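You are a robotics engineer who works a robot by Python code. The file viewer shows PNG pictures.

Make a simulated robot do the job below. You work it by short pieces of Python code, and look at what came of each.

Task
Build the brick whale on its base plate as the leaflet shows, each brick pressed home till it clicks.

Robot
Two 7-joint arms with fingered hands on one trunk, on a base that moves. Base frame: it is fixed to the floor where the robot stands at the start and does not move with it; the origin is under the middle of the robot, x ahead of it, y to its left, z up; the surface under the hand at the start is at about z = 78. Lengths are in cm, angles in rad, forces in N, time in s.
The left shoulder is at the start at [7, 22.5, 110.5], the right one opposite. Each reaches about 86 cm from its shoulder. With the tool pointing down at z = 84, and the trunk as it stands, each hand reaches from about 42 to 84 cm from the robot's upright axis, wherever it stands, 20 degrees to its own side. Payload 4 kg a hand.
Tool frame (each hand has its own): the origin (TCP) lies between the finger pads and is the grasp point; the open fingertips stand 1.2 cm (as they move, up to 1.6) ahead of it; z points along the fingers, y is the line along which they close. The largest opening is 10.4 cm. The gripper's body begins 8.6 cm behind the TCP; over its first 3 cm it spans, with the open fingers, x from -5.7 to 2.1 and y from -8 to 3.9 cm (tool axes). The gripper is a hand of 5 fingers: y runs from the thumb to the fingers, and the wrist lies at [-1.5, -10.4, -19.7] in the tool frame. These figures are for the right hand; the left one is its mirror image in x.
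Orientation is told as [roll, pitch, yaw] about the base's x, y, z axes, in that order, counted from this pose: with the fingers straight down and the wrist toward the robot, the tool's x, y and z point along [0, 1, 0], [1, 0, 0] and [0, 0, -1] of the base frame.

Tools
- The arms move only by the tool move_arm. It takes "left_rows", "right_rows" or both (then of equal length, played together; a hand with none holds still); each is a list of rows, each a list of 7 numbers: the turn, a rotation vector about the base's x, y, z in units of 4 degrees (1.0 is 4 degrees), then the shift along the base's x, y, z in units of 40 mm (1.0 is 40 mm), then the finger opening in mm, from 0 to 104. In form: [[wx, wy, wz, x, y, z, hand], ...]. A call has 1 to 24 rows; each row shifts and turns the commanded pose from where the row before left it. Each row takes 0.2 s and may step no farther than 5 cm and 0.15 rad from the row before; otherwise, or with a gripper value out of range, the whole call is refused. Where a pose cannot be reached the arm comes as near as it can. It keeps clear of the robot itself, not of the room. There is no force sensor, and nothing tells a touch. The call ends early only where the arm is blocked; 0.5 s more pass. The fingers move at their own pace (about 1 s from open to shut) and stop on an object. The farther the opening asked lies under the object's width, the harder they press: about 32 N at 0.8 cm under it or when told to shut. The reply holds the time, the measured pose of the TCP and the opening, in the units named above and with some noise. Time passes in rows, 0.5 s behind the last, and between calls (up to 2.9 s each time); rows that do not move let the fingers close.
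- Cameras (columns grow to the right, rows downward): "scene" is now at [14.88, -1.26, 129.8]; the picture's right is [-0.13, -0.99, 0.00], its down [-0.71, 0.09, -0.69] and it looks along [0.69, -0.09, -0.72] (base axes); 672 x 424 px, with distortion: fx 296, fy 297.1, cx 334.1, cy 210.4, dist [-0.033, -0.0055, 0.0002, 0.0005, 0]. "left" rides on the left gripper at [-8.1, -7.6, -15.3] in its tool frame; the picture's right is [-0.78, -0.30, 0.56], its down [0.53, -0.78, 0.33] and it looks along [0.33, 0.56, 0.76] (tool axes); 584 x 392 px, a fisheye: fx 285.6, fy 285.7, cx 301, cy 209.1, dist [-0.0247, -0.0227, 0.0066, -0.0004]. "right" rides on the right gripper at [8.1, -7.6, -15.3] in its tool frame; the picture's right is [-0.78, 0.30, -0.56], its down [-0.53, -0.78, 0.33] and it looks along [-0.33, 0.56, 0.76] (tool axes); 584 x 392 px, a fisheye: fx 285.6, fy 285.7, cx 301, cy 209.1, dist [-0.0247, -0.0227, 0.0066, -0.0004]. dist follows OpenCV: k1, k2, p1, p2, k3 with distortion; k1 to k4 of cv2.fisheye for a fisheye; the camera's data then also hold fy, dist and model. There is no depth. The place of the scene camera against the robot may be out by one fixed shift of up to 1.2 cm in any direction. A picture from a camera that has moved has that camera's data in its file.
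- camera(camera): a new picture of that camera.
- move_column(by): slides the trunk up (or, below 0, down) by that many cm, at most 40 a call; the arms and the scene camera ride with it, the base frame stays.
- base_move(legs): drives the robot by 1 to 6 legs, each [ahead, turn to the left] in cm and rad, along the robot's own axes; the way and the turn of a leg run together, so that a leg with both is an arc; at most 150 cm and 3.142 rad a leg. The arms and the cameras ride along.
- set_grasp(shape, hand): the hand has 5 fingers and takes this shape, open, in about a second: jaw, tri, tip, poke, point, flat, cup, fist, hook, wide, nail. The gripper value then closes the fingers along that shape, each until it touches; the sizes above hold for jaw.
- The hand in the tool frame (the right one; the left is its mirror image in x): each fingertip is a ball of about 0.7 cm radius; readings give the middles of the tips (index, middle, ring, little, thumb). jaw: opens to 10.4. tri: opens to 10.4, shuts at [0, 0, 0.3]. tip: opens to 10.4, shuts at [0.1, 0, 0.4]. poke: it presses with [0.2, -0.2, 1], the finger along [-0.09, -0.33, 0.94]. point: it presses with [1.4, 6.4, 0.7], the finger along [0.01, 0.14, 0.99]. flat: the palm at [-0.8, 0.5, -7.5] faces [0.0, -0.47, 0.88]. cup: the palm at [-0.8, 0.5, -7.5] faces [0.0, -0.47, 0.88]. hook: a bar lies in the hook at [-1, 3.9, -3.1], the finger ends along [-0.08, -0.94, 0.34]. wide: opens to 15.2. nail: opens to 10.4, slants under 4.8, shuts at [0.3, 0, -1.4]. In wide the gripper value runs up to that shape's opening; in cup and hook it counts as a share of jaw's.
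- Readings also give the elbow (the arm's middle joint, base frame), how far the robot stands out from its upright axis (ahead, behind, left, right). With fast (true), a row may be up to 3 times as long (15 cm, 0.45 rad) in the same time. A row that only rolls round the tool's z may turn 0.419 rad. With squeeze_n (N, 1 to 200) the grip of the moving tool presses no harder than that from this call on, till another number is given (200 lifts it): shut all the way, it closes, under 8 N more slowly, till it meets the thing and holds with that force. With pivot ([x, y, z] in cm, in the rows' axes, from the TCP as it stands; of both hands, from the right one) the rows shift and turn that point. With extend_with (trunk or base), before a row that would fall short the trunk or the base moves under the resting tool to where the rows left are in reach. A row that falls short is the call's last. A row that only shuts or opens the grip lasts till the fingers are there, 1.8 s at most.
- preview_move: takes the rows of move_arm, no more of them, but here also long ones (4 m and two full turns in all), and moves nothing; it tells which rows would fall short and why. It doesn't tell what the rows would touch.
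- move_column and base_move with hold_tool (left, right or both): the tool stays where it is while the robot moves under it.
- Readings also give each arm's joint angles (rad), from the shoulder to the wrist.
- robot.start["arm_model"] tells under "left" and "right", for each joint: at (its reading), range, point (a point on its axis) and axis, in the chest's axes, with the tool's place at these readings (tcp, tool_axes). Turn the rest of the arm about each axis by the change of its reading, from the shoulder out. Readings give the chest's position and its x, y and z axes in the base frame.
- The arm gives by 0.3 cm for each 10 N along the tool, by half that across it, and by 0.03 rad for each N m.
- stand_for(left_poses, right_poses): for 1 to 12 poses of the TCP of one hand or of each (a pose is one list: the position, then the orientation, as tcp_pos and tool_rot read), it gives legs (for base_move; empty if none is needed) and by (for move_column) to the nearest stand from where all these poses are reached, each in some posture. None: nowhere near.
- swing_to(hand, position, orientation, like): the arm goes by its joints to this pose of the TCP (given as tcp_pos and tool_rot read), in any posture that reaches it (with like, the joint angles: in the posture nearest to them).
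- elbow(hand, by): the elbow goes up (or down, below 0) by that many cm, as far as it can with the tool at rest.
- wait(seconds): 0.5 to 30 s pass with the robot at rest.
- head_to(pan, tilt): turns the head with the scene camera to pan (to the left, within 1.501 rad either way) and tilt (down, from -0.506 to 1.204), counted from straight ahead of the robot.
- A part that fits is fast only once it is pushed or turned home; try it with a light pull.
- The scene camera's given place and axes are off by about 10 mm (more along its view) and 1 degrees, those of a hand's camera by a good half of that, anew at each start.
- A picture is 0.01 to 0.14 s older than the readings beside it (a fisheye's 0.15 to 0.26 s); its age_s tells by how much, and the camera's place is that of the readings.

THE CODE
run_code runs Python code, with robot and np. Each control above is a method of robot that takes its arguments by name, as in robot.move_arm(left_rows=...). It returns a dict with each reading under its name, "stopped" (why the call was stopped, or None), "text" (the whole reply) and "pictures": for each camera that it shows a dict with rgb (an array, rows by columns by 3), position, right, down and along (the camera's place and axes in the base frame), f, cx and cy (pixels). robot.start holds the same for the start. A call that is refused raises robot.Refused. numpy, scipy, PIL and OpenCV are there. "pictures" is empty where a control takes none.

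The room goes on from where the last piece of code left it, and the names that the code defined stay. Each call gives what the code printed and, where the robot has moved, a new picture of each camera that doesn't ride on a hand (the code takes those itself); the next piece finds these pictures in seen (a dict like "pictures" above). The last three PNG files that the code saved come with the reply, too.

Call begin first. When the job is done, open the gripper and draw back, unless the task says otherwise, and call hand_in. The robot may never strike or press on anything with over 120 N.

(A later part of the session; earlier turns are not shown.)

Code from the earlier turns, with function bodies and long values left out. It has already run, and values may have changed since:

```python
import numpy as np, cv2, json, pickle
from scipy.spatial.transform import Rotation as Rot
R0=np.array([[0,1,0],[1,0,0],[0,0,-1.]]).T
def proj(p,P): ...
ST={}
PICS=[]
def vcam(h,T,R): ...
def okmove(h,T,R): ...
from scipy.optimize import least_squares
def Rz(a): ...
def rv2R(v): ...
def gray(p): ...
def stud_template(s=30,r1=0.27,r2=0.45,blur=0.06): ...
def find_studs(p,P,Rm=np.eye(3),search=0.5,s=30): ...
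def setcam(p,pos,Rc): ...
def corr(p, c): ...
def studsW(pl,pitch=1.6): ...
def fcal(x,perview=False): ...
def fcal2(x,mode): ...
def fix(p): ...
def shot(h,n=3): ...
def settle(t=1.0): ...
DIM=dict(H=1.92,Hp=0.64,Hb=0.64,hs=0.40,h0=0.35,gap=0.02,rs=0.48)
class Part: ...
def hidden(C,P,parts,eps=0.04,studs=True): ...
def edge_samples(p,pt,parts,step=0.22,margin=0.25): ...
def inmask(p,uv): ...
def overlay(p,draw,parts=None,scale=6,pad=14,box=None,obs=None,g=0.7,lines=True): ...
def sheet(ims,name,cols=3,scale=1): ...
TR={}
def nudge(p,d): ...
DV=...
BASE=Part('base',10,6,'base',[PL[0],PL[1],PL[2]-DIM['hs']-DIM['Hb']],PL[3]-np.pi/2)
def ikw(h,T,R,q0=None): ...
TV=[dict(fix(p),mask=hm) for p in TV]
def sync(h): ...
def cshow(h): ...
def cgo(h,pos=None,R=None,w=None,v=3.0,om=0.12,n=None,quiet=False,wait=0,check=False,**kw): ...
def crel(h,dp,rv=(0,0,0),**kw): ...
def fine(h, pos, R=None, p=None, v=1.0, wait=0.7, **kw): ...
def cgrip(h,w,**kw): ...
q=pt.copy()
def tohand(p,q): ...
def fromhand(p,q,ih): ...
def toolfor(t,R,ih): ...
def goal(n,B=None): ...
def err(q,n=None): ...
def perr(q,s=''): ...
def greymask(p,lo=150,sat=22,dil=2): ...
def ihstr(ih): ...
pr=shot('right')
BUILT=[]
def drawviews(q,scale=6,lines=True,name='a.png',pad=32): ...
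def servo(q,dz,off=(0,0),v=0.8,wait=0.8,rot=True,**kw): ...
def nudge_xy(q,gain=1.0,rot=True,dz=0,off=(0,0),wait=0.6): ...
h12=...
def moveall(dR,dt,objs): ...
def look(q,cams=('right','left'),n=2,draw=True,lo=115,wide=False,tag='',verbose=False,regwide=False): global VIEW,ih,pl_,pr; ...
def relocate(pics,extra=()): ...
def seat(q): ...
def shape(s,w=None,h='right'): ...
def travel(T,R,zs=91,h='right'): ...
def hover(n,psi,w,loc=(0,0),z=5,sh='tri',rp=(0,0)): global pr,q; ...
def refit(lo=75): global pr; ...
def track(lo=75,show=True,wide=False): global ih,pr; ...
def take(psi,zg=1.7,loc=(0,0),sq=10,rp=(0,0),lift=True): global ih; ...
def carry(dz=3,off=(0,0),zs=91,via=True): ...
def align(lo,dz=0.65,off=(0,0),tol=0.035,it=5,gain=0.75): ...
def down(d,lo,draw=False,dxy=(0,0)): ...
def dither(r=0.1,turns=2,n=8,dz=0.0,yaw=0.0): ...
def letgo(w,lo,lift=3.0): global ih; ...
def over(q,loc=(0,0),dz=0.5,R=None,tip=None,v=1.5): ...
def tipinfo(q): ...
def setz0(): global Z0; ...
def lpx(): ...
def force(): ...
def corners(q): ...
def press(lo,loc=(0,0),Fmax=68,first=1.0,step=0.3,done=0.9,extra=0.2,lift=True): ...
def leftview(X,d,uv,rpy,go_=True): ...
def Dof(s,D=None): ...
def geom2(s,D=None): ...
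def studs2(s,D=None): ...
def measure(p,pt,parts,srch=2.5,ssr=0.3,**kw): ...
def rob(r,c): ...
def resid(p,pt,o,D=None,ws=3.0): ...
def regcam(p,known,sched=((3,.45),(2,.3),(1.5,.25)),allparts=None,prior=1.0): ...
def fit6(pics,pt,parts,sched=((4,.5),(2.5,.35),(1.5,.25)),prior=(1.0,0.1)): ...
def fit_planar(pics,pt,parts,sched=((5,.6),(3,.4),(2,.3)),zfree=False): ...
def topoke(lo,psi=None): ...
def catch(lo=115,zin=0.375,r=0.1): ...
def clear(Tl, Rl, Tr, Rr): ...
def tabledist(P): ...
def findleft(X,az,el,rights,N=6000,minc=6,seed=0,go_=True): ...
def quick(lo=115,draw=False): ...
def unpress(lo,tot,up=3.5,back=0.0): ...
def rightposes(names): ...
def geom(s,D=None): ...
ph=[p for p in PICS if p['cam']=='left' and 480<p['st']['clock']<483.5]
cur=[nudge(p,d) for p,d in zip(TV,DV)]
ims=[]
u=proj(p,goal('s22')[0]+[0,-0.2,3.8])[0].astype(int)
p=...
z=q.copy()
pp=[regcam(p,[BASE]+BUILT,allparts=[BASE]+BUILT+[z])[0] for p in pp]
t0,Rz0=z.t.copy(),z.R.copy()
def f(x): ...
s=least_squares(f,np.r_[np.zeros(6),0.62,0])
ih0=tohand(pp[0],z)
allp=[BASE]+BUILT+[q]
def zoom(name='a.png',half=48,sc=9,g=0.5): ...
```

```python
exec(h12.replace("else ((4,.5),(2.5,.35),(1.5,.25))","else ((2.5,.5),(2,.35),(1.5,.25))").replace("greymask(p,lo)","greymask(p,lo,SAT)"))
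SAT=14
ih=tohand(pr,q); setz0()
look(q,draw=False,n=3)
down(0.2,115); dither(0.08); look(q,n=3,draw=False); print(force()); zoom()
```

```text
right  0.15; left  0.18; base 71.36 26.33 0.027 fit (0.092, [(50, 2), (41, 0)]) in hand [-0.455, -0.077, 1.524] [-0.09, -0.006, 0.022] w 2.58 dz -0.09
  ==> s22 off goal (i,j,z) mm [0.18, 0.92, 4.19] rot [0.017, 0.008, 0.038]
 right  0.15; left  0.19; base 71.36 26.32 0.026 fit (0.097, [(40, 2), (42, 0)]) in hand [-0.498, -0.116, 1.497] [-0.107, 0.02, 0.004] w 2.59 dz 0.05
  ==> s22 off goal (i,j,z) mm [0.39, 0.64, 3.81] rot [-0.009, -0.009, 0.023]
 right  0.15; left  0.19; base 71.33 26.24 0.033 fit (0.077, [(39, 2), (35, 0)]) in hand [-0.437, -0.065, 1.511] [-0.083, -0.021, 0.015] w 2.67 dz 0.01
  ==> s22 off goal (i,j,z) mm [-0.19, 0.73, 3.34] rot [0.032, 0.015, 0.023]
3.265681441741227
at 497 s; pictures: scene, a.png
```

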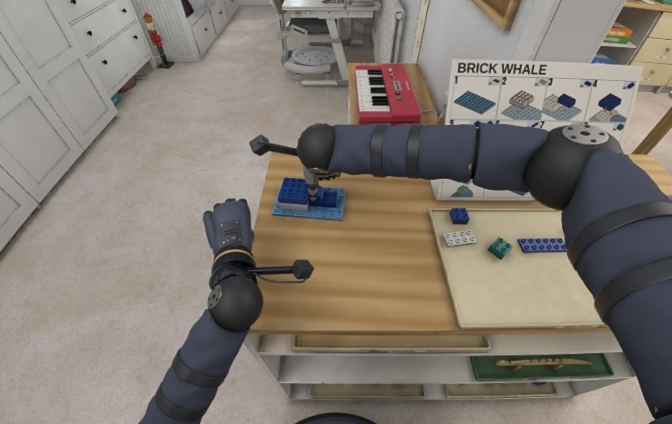

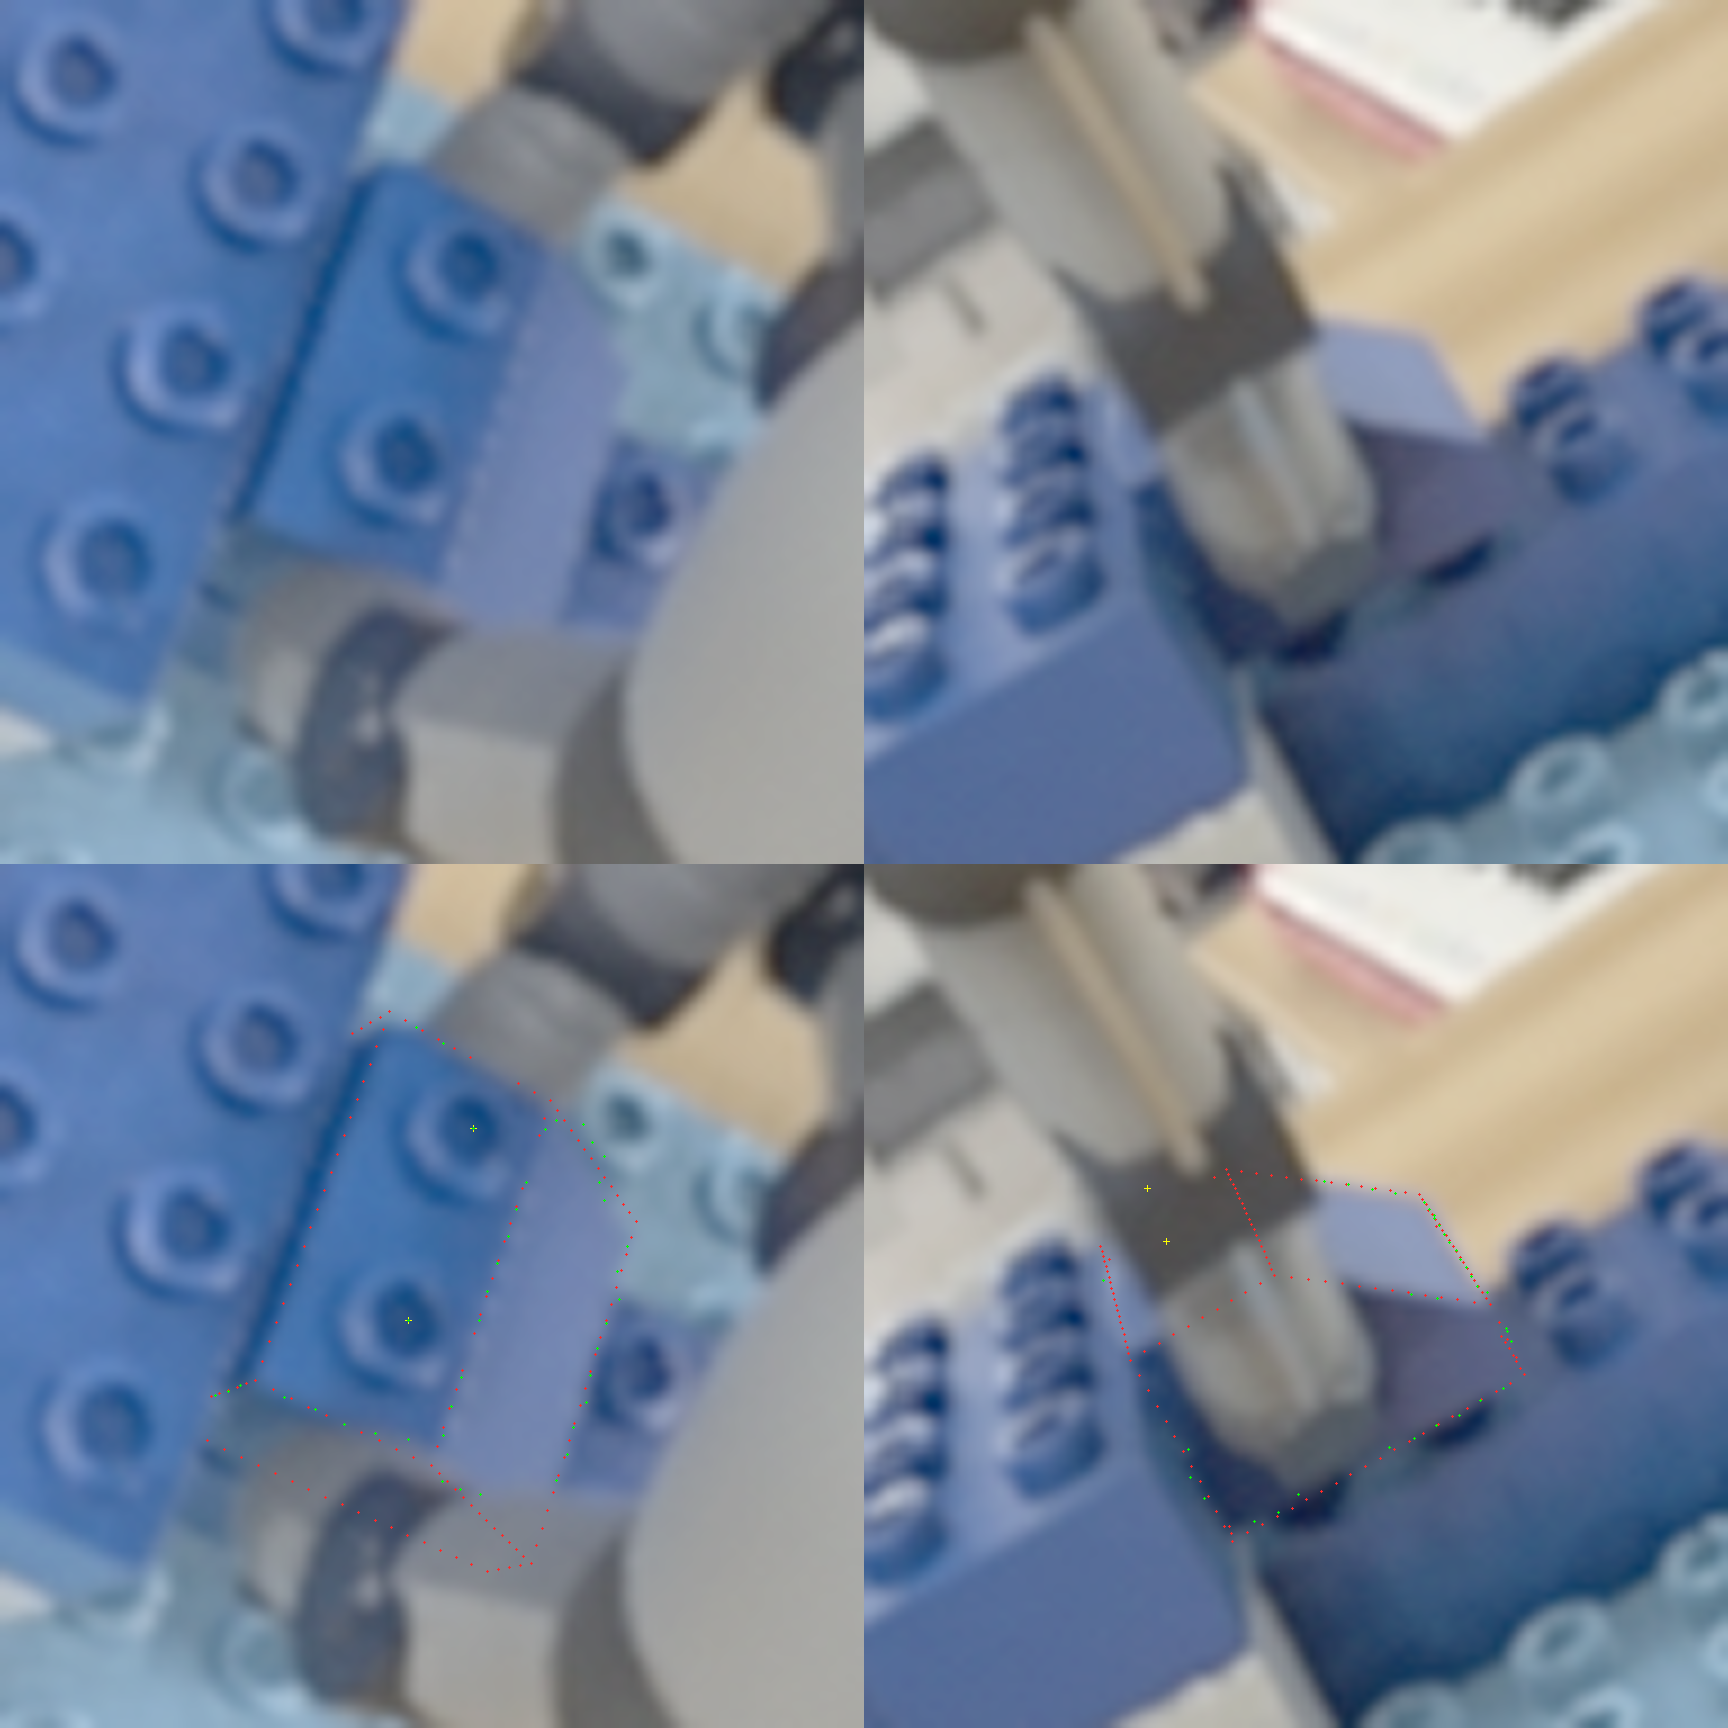

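```python
down(0.12,115)
crel('right',[-0.8,0.2,0],(0,0,0.03),v=0.12,wait=0.5,quiet=True); quick()
down(0.25,115); print(force()); zoom()
```

```text
right  0.15; left  0.18; base 71.33 26.33 0.035 fit (0.085, [(40, 2), (50, 0)]) in hand [-0.481, -0.166, 1.459] [-0.102, 0.007, -0.007] w 2.67 dz 0.07
  ==> s22 off goal (i,j,z) mm [-0.12, -0.31, 3.27] rot [0.003, -0.004, 0.001]
 relocated [0.065, 70.632, 26.435]
 right  0.14; left  0.18; base 70.64 26.46 0.065 fit (0.078, [(39, 2), (42, 0)]) in hand [-0.456, -0.095, 1.429] [-0.098, -0.002, -0.009] w 2.64 dz 0.05
  ==> s22 off goal (i,j,z) mm [-0.3, -0.09, 3.35] rot [0.01, 0.004, 0.001]
 right  0.15; left  0.18; base 70.63 26.51 0.064 fit (0.088, [(36, 2), (40, 0)]) in hand [-0.472, -0.102, 1.374] [-0.108, 0.007, -0.013] w 2.68 dz 0.24
  ==> s22 off goal (i,j,z) mm [-0.23, -0.37, 3.24] rot [0.002, -0.005, -0.003]
10.880354004680726
at 502 s; pictures: scene, a.png
```

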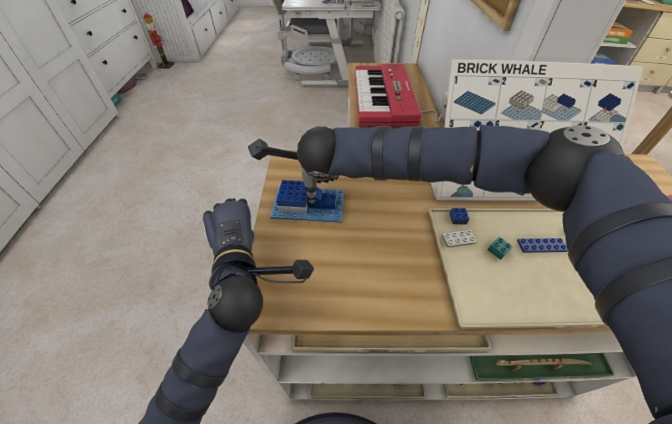

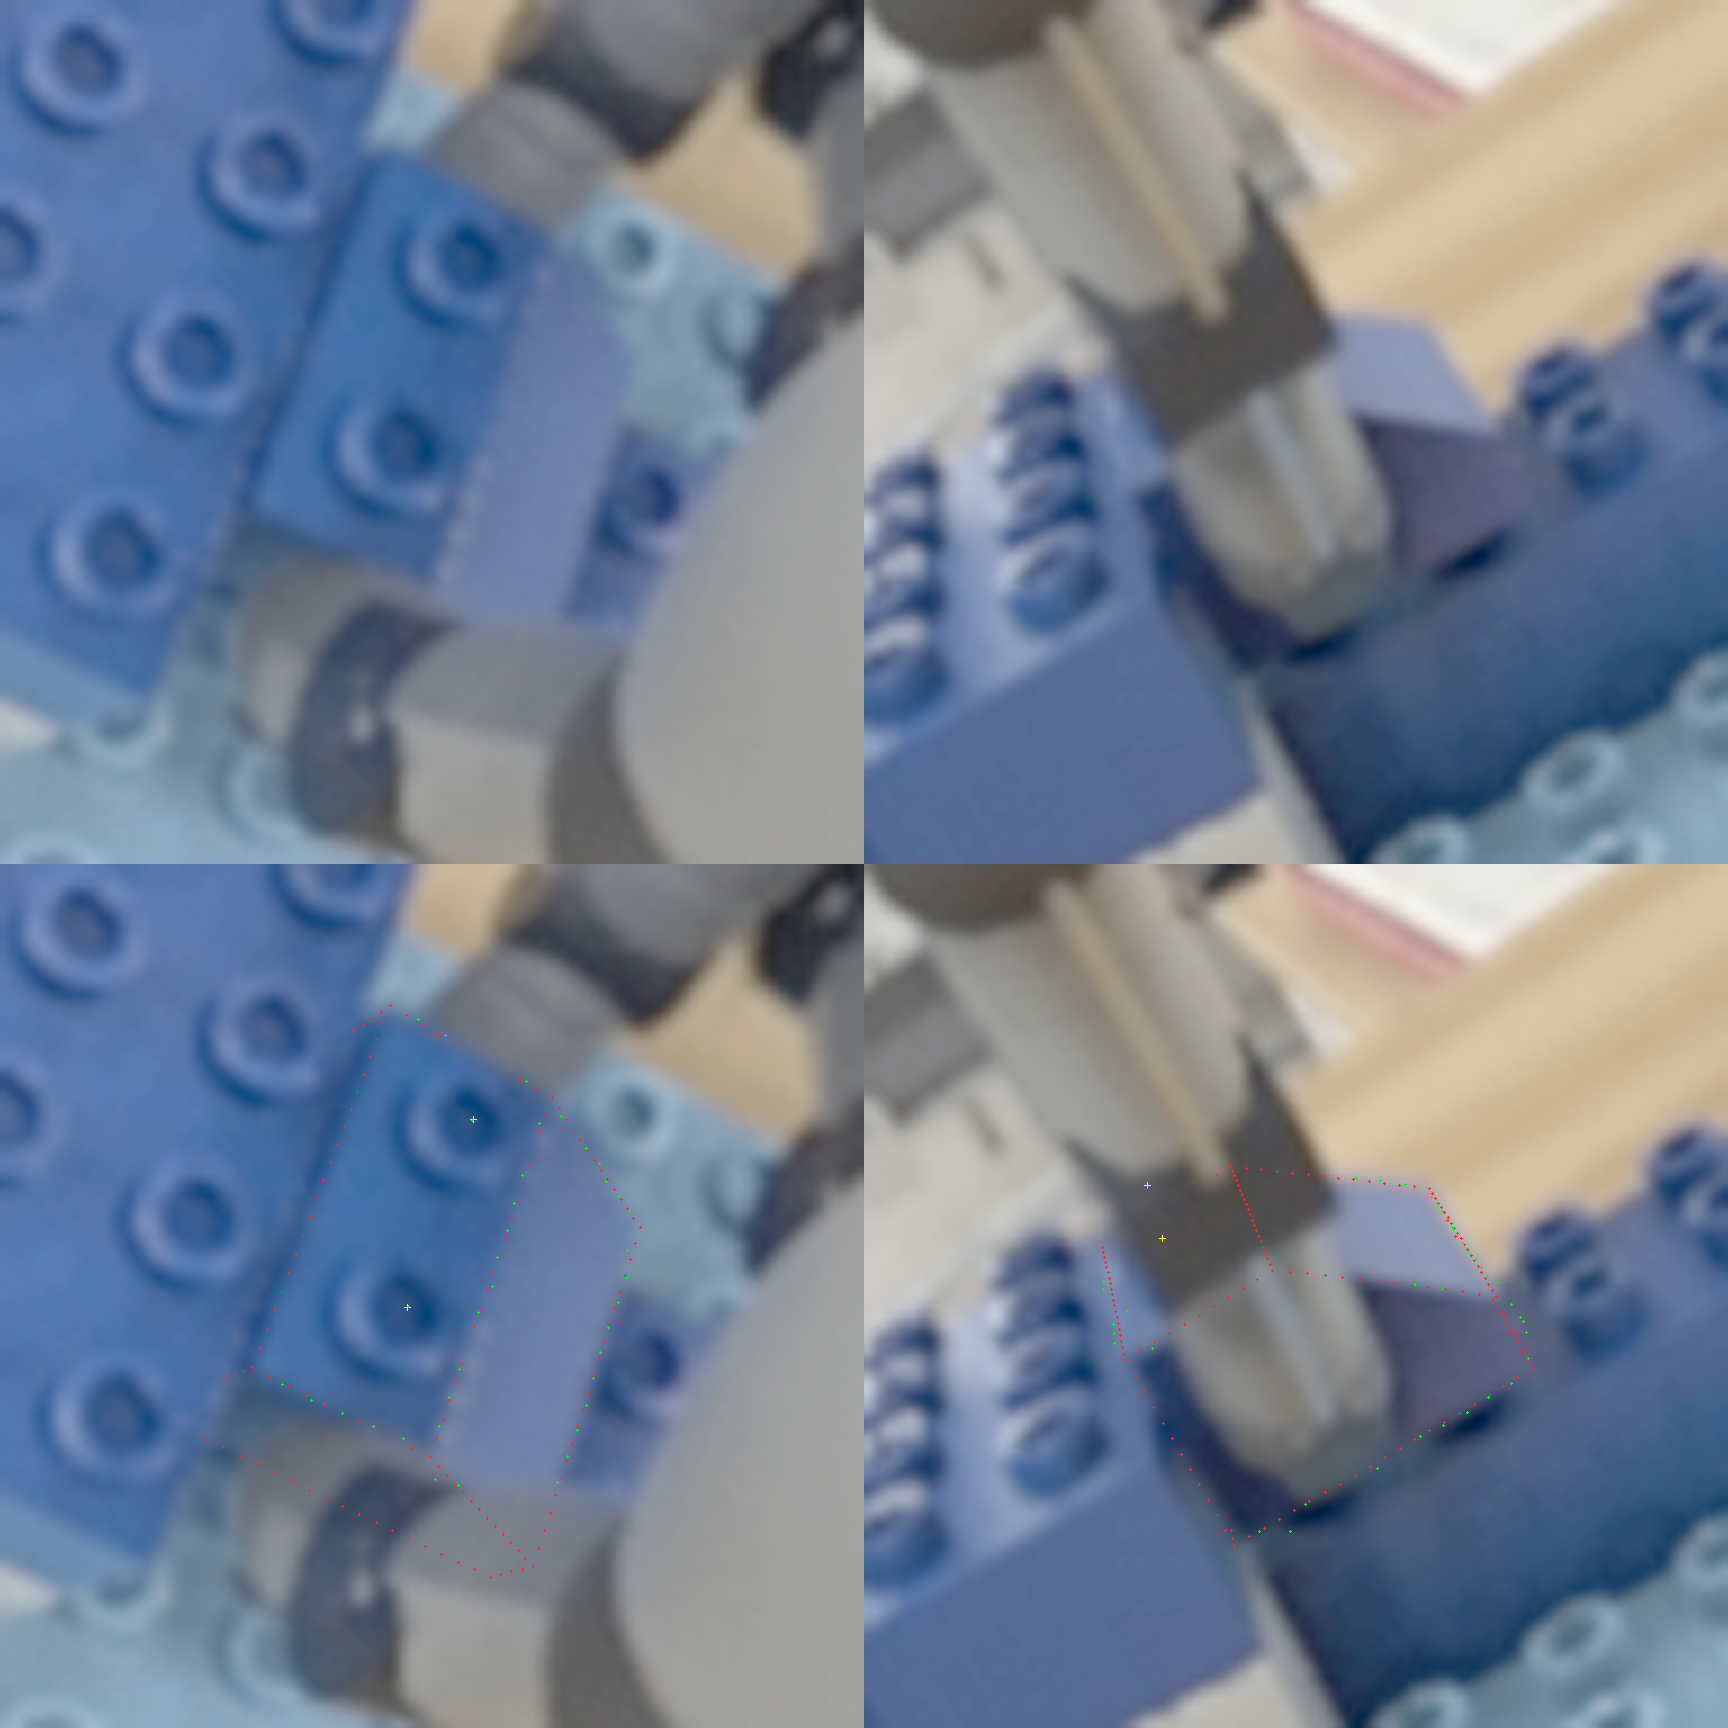

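```python
h19=r'''
def press(lo=115,loc=(0,0),Fmin=45,Fmax=66,first=1.0,step=0.3,done=0.5,zc=0.0):
    global TOT
    over(q,loc,1.0+zc); look(q,lo=lo,draw=False,n=1); over(q,loc,0.25+zc,v=0.5); look(q,lo=lo,draw=False,n=1); setz0(); tipinfo(q)
    TOT=first; crel('right',[0,0,-first],v=0.25,wait=0.5,quiet=True); look(q,lo=lo,draw=False); tipinfo(q)
    while (corners(q).max()>done or force()<Fmin) and force()+step/0.03<Fmax and TOT<Fmax*0.03+0.8:
        t=q.R.T@(pr['T']+pr['R']@np.array(ST['right_fingertips'][0])-q.t)
        if np.hypot(t[0]-loc[0],t[1]-loc[1])>0.6: print('finger has slid'); break
        crel('right',[0,0,-step],v=0.15,wait=0.5,quiet=True); TOT+=step; look(q,lo=lo,draw=False); tipinfo(q)
    drawviews(q,name='b.png')
def corners(q):
    t,R=goal(q.name); S=np.array([((i-(q.nx-1)/2)*1.6,(j-0.5)*1.6,0) for i in range(q.nx) for j in range(2)])
    return (q.W(S)-(S@R.T+t))[:,2]*10
'''
open('h19.py','w').write(h19); exec(h19)
letgo(48,115); topoke(115)
press(loc=(0,0.35),zc=0.3,first=0.7,Fmin=42,Fmax=58)
```

```text
[[-0.02, 3.04, 0.48], [-0.83, -0.3, -4.74], [0.03, -3.25, 0.3]]
width 0.0 [[0.2, 0.02, 0.23], [-0.86, -0.35, -4.71], [-2.41, -0.67, -5.5], [-3.65, -0.81, -6.19], [0.58, -0.22, -4.12]]
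 relocated [0.064, 70.434, 26.46]
 right  0.09; left  0.19; base 70.53 26.50 0.064 fit (0.09, [(47, 2), (66, 1)]) dz -0.01
  ==> s22 off goal (i,j,z) mm [-0.06, 0.07, 3.01] rot [0.015, -0.011, 0.005]
 right  0.11; left  0.19; base 70.52 26.51 0.065 fit (0.073, [(36, 2), (64, 1)]) dz -0.02
  ==> s22 off goal (i,j,z) mm [-0.17, 0.2, 3.16] rot [0.026, -0.01, 0.021]
 right  0.11; left  0.19; base 70.54 26.48 0.065 fit (0.109, [(32, 2), (64, 1)]) dz -0.11
  ==> s22 off goal (i,j,z) mm [-0.32, 0.78, 3.07] rot [0.037, -0.004, 0.024]
   tip in part [0.03 0.33 1.17] tip [0.2, 0.02, 0.23] force ~0 N
 right  0.11; left  0.20; base 70.55 26.54 0.068 fit (0.124, [(26, 2), (62, 1)]) dz 0.06
  ==> s22 off goal (i,j,z) mm [-0.27, 0.02, 3.17] rot [0.017, -0.012, 0.017]
   tip in part [-0.2   0.26  0.67] tip [0.23, -0.26, 0.2] force ~6 N
 right  0.11; left  0.21; base 70.60 26.51 0.068 fit (0.115, [(24, 2), (63, 1)]) dz 0.33
  ==> s22 off goal (i,j,z) mm [-0.39, 0.41, 3.16] rot [0.01, -0.018, 0.022]
   tip in part [-0.26  0.2   0.49] tip [0.17, -0.16, 0.34] force ~14 N
 right  0.11; left  0.20; base 70.58 26.56 0.066 fit (0.09, [(20, 2), (57, 0)]) dz 0.57
  ==> s22 off goal (i,j,z) mm [0.27, -0.1, 1.83] rot [-0.091, -0.039, 0.003]
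   tip in part [-0.29  0.34  0.59] tip [0.28, -0.02, 0.31] force ~23 N
 right  0.11; left  0.18; base 70.59 26.51 0.066 fit (0.079, [(21, 2), (56, 0)]) dz 0.83
  ==> s22 off goal (i,j,z) mm [-0.05, 0.23, 1.8] rot [-0.082, -0.033, 0.012]
   tip in part [-0.15  0.21  0.55] tip [0.17, 0.12, 0.32] force ~31 N
 right  0.10; left  0.20; base 70.63 26.51 0.067 fit (0.111, [(20, 2), (66, 0)]) dz 1.13
  ==> s22 off goal (i,j,z) mm [0.36, 0.04, 1.74] rot [-0.081, -0.041, -0.008]
   tip in part [-0.16  0.22  0.56] tip [0.17, 0.12, 0.32] force ~41 N
 right  0.11; left  0.18; base 70.66 26.51 0.066 fit (0.091, [(21, 2), (49, 0)]) dz 1.35
  ==> s22 off goal (i,j,z) mm [-0.11, 0.21, 1.06] rot [-0.03, -0.029, 0.009]
   tip in part [-0.31  0.27  0.56] tip [0.24, -0.09, 0.3] force ~49 N
at 520 s; pictures: scene, a.png, b.png
```

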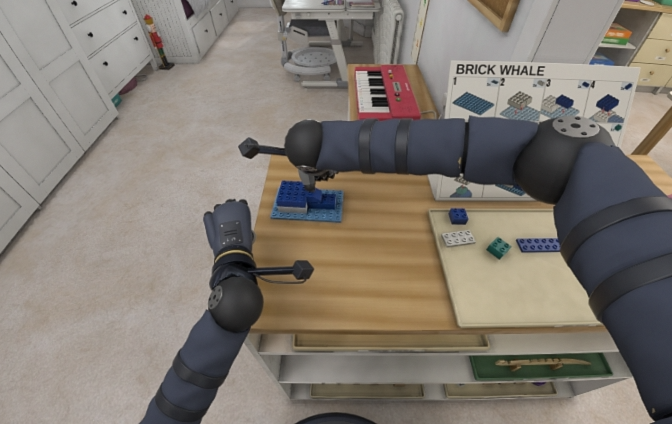

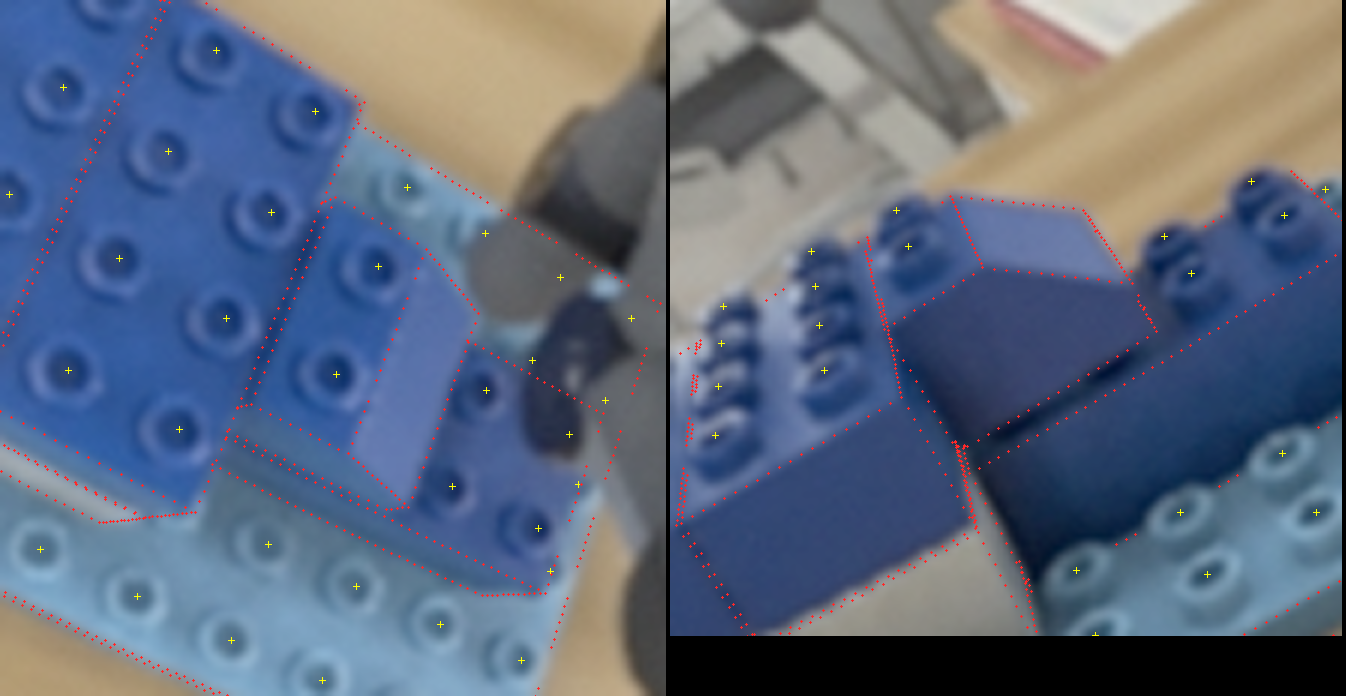

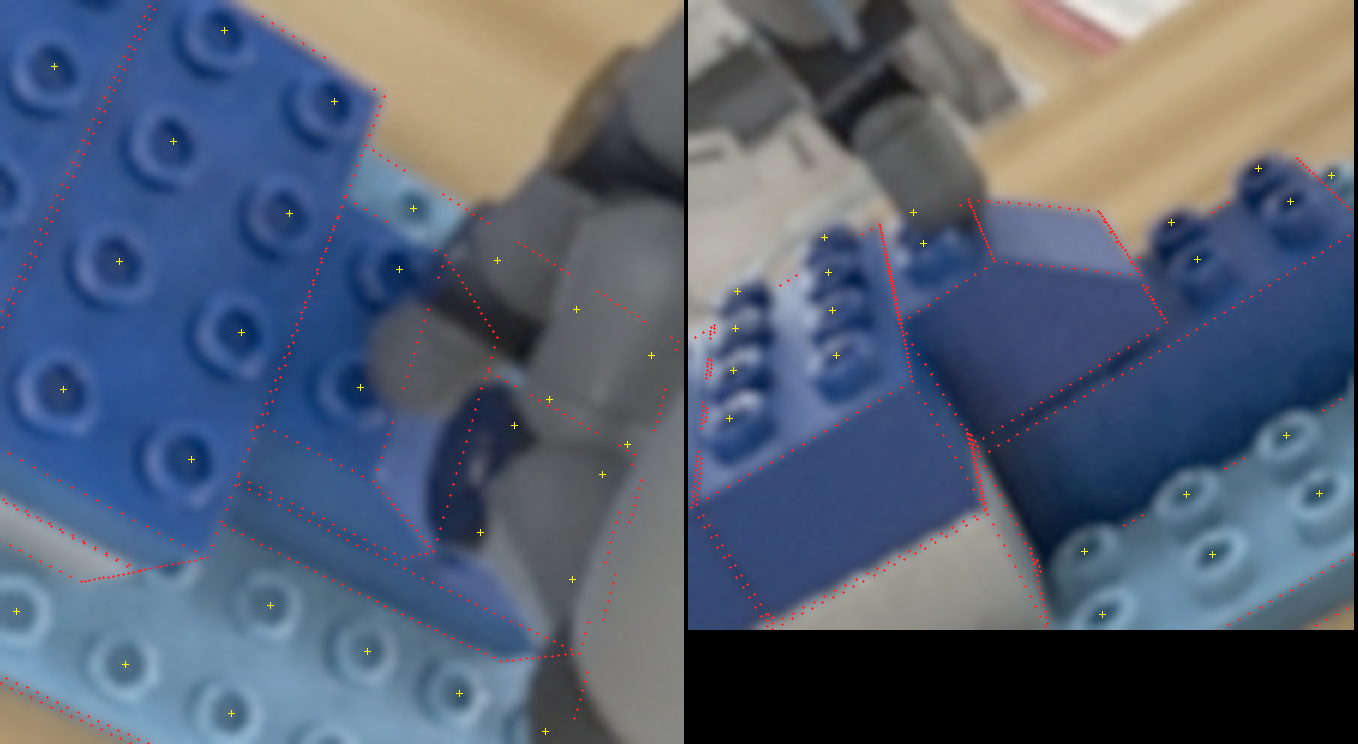

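```python
crel('right',[0,0,-0.3],v=0.15,wait=0.5,quiet=True); TOT+=0.3; look(q,draw=False,n=3); tipinfo(q); print(corners(q)); zoom(half=40,sc=10)
```

```text
right  0.11; left  0.18; base 70.63 26.56 0.066 fit (0.108, [(22, 2), (47, 1)]) dz 1.55
  ==> s22 off goal (i,j,z) mm [-0.08, 0.23, 0.38] rot [0.009, -0.022, 0.014]
   tip in part [-0.24  0.27  0.53] tip [0.24, -0.09, 0.3] force ~55 N
[0.48 0.14 0.62 0.27]
at 521 s; pictures: scene, a.png
```

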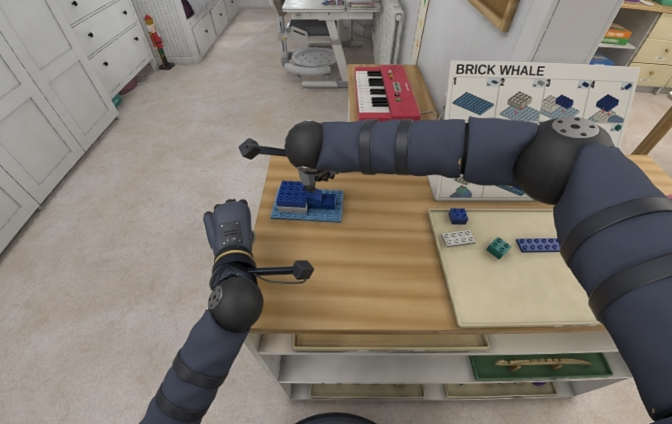

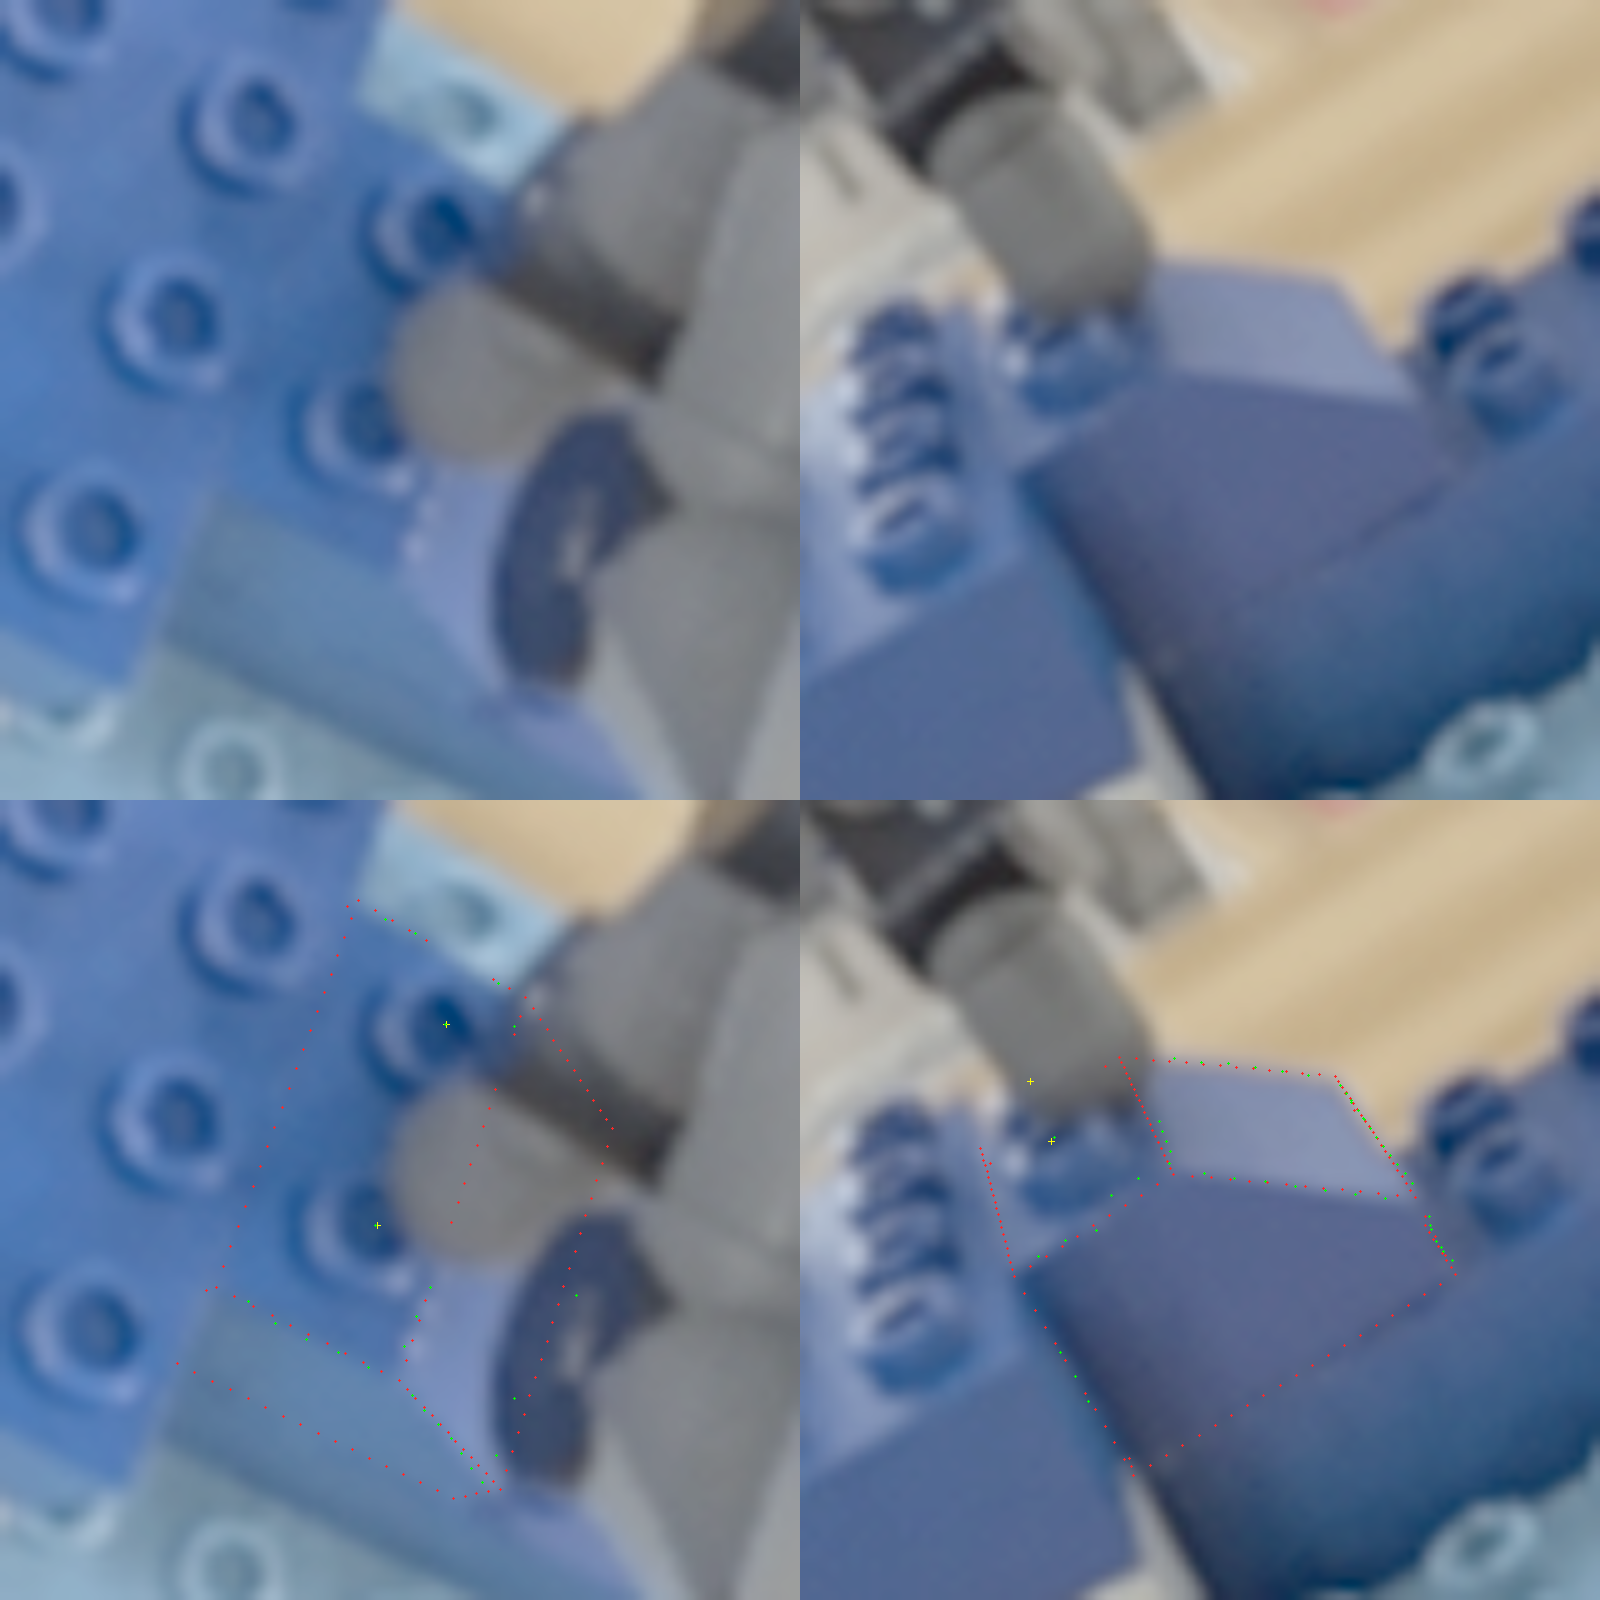

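```python
crel('right',[0,0,-0.3],v=0.15,wait=0.5,quiet=True); TOT+=0.3; look(q,draw=False,n=3); tipinfo(q); print(corners(q)); zoom(half=40,sc=10)
```

```text
right  0.12; left  0.18; base 70.66 26.59 0.066 fit (0.118, [(23, 2), (44, 1)]) dz 1.80
  ==> s22 off goal (i,j,z) mm [-0.21, 0.33, 0.04] rot [0.009, -0.006, 0.02]
   tip in part [-0.17  0.28  0.62] tip [0.27, -0.12, 0.19] force ~63 N
[ 0.02 -0.08  0.16  0.07]
at 522 s; pictures: scene, a.png
```

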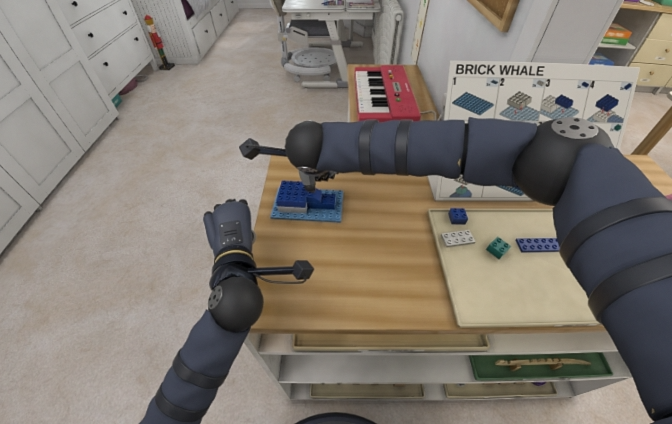

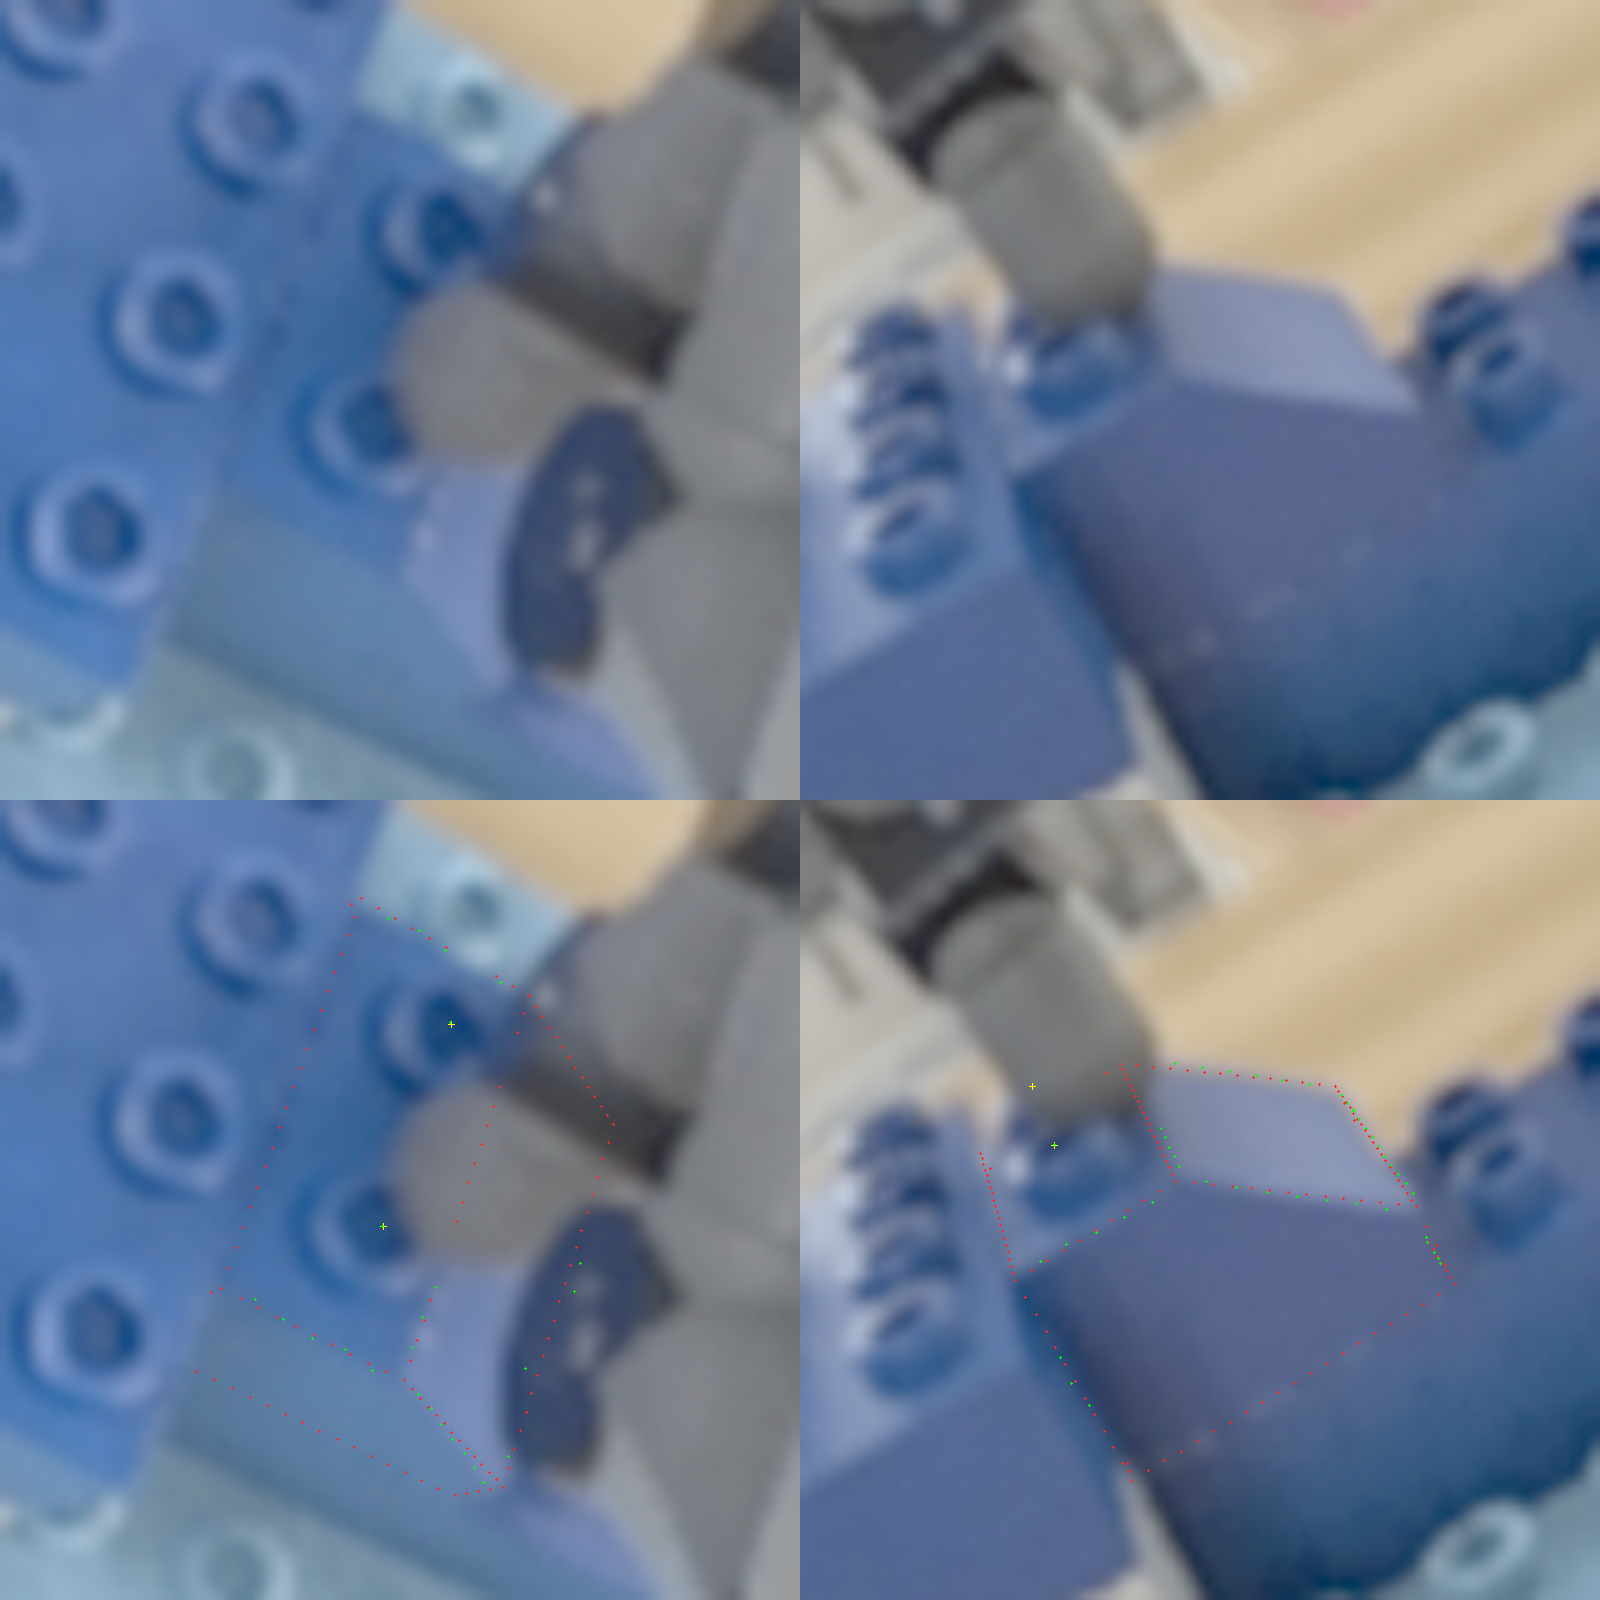

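```python
unpress(115,TOT,back=0.5); zoom('b.png',half=40,sc=10)
```

```text
relocated [0.066, 71.056, 26.686]
 right  0.11; left  0.19; base 71.09 26.70 0.077 fit (0.12, [(48, 2), (50, 2)]) dz -0.11
  ==> s22 off goal (i,j,z) mm [-0.03, 0.19, -0.05] rot [0.009, -0.003, 0.004]
stud heights mm [-0.1  -0.15  0.05 -0.  ]
at 526 s; pictures: scene, a.png, b.png
```

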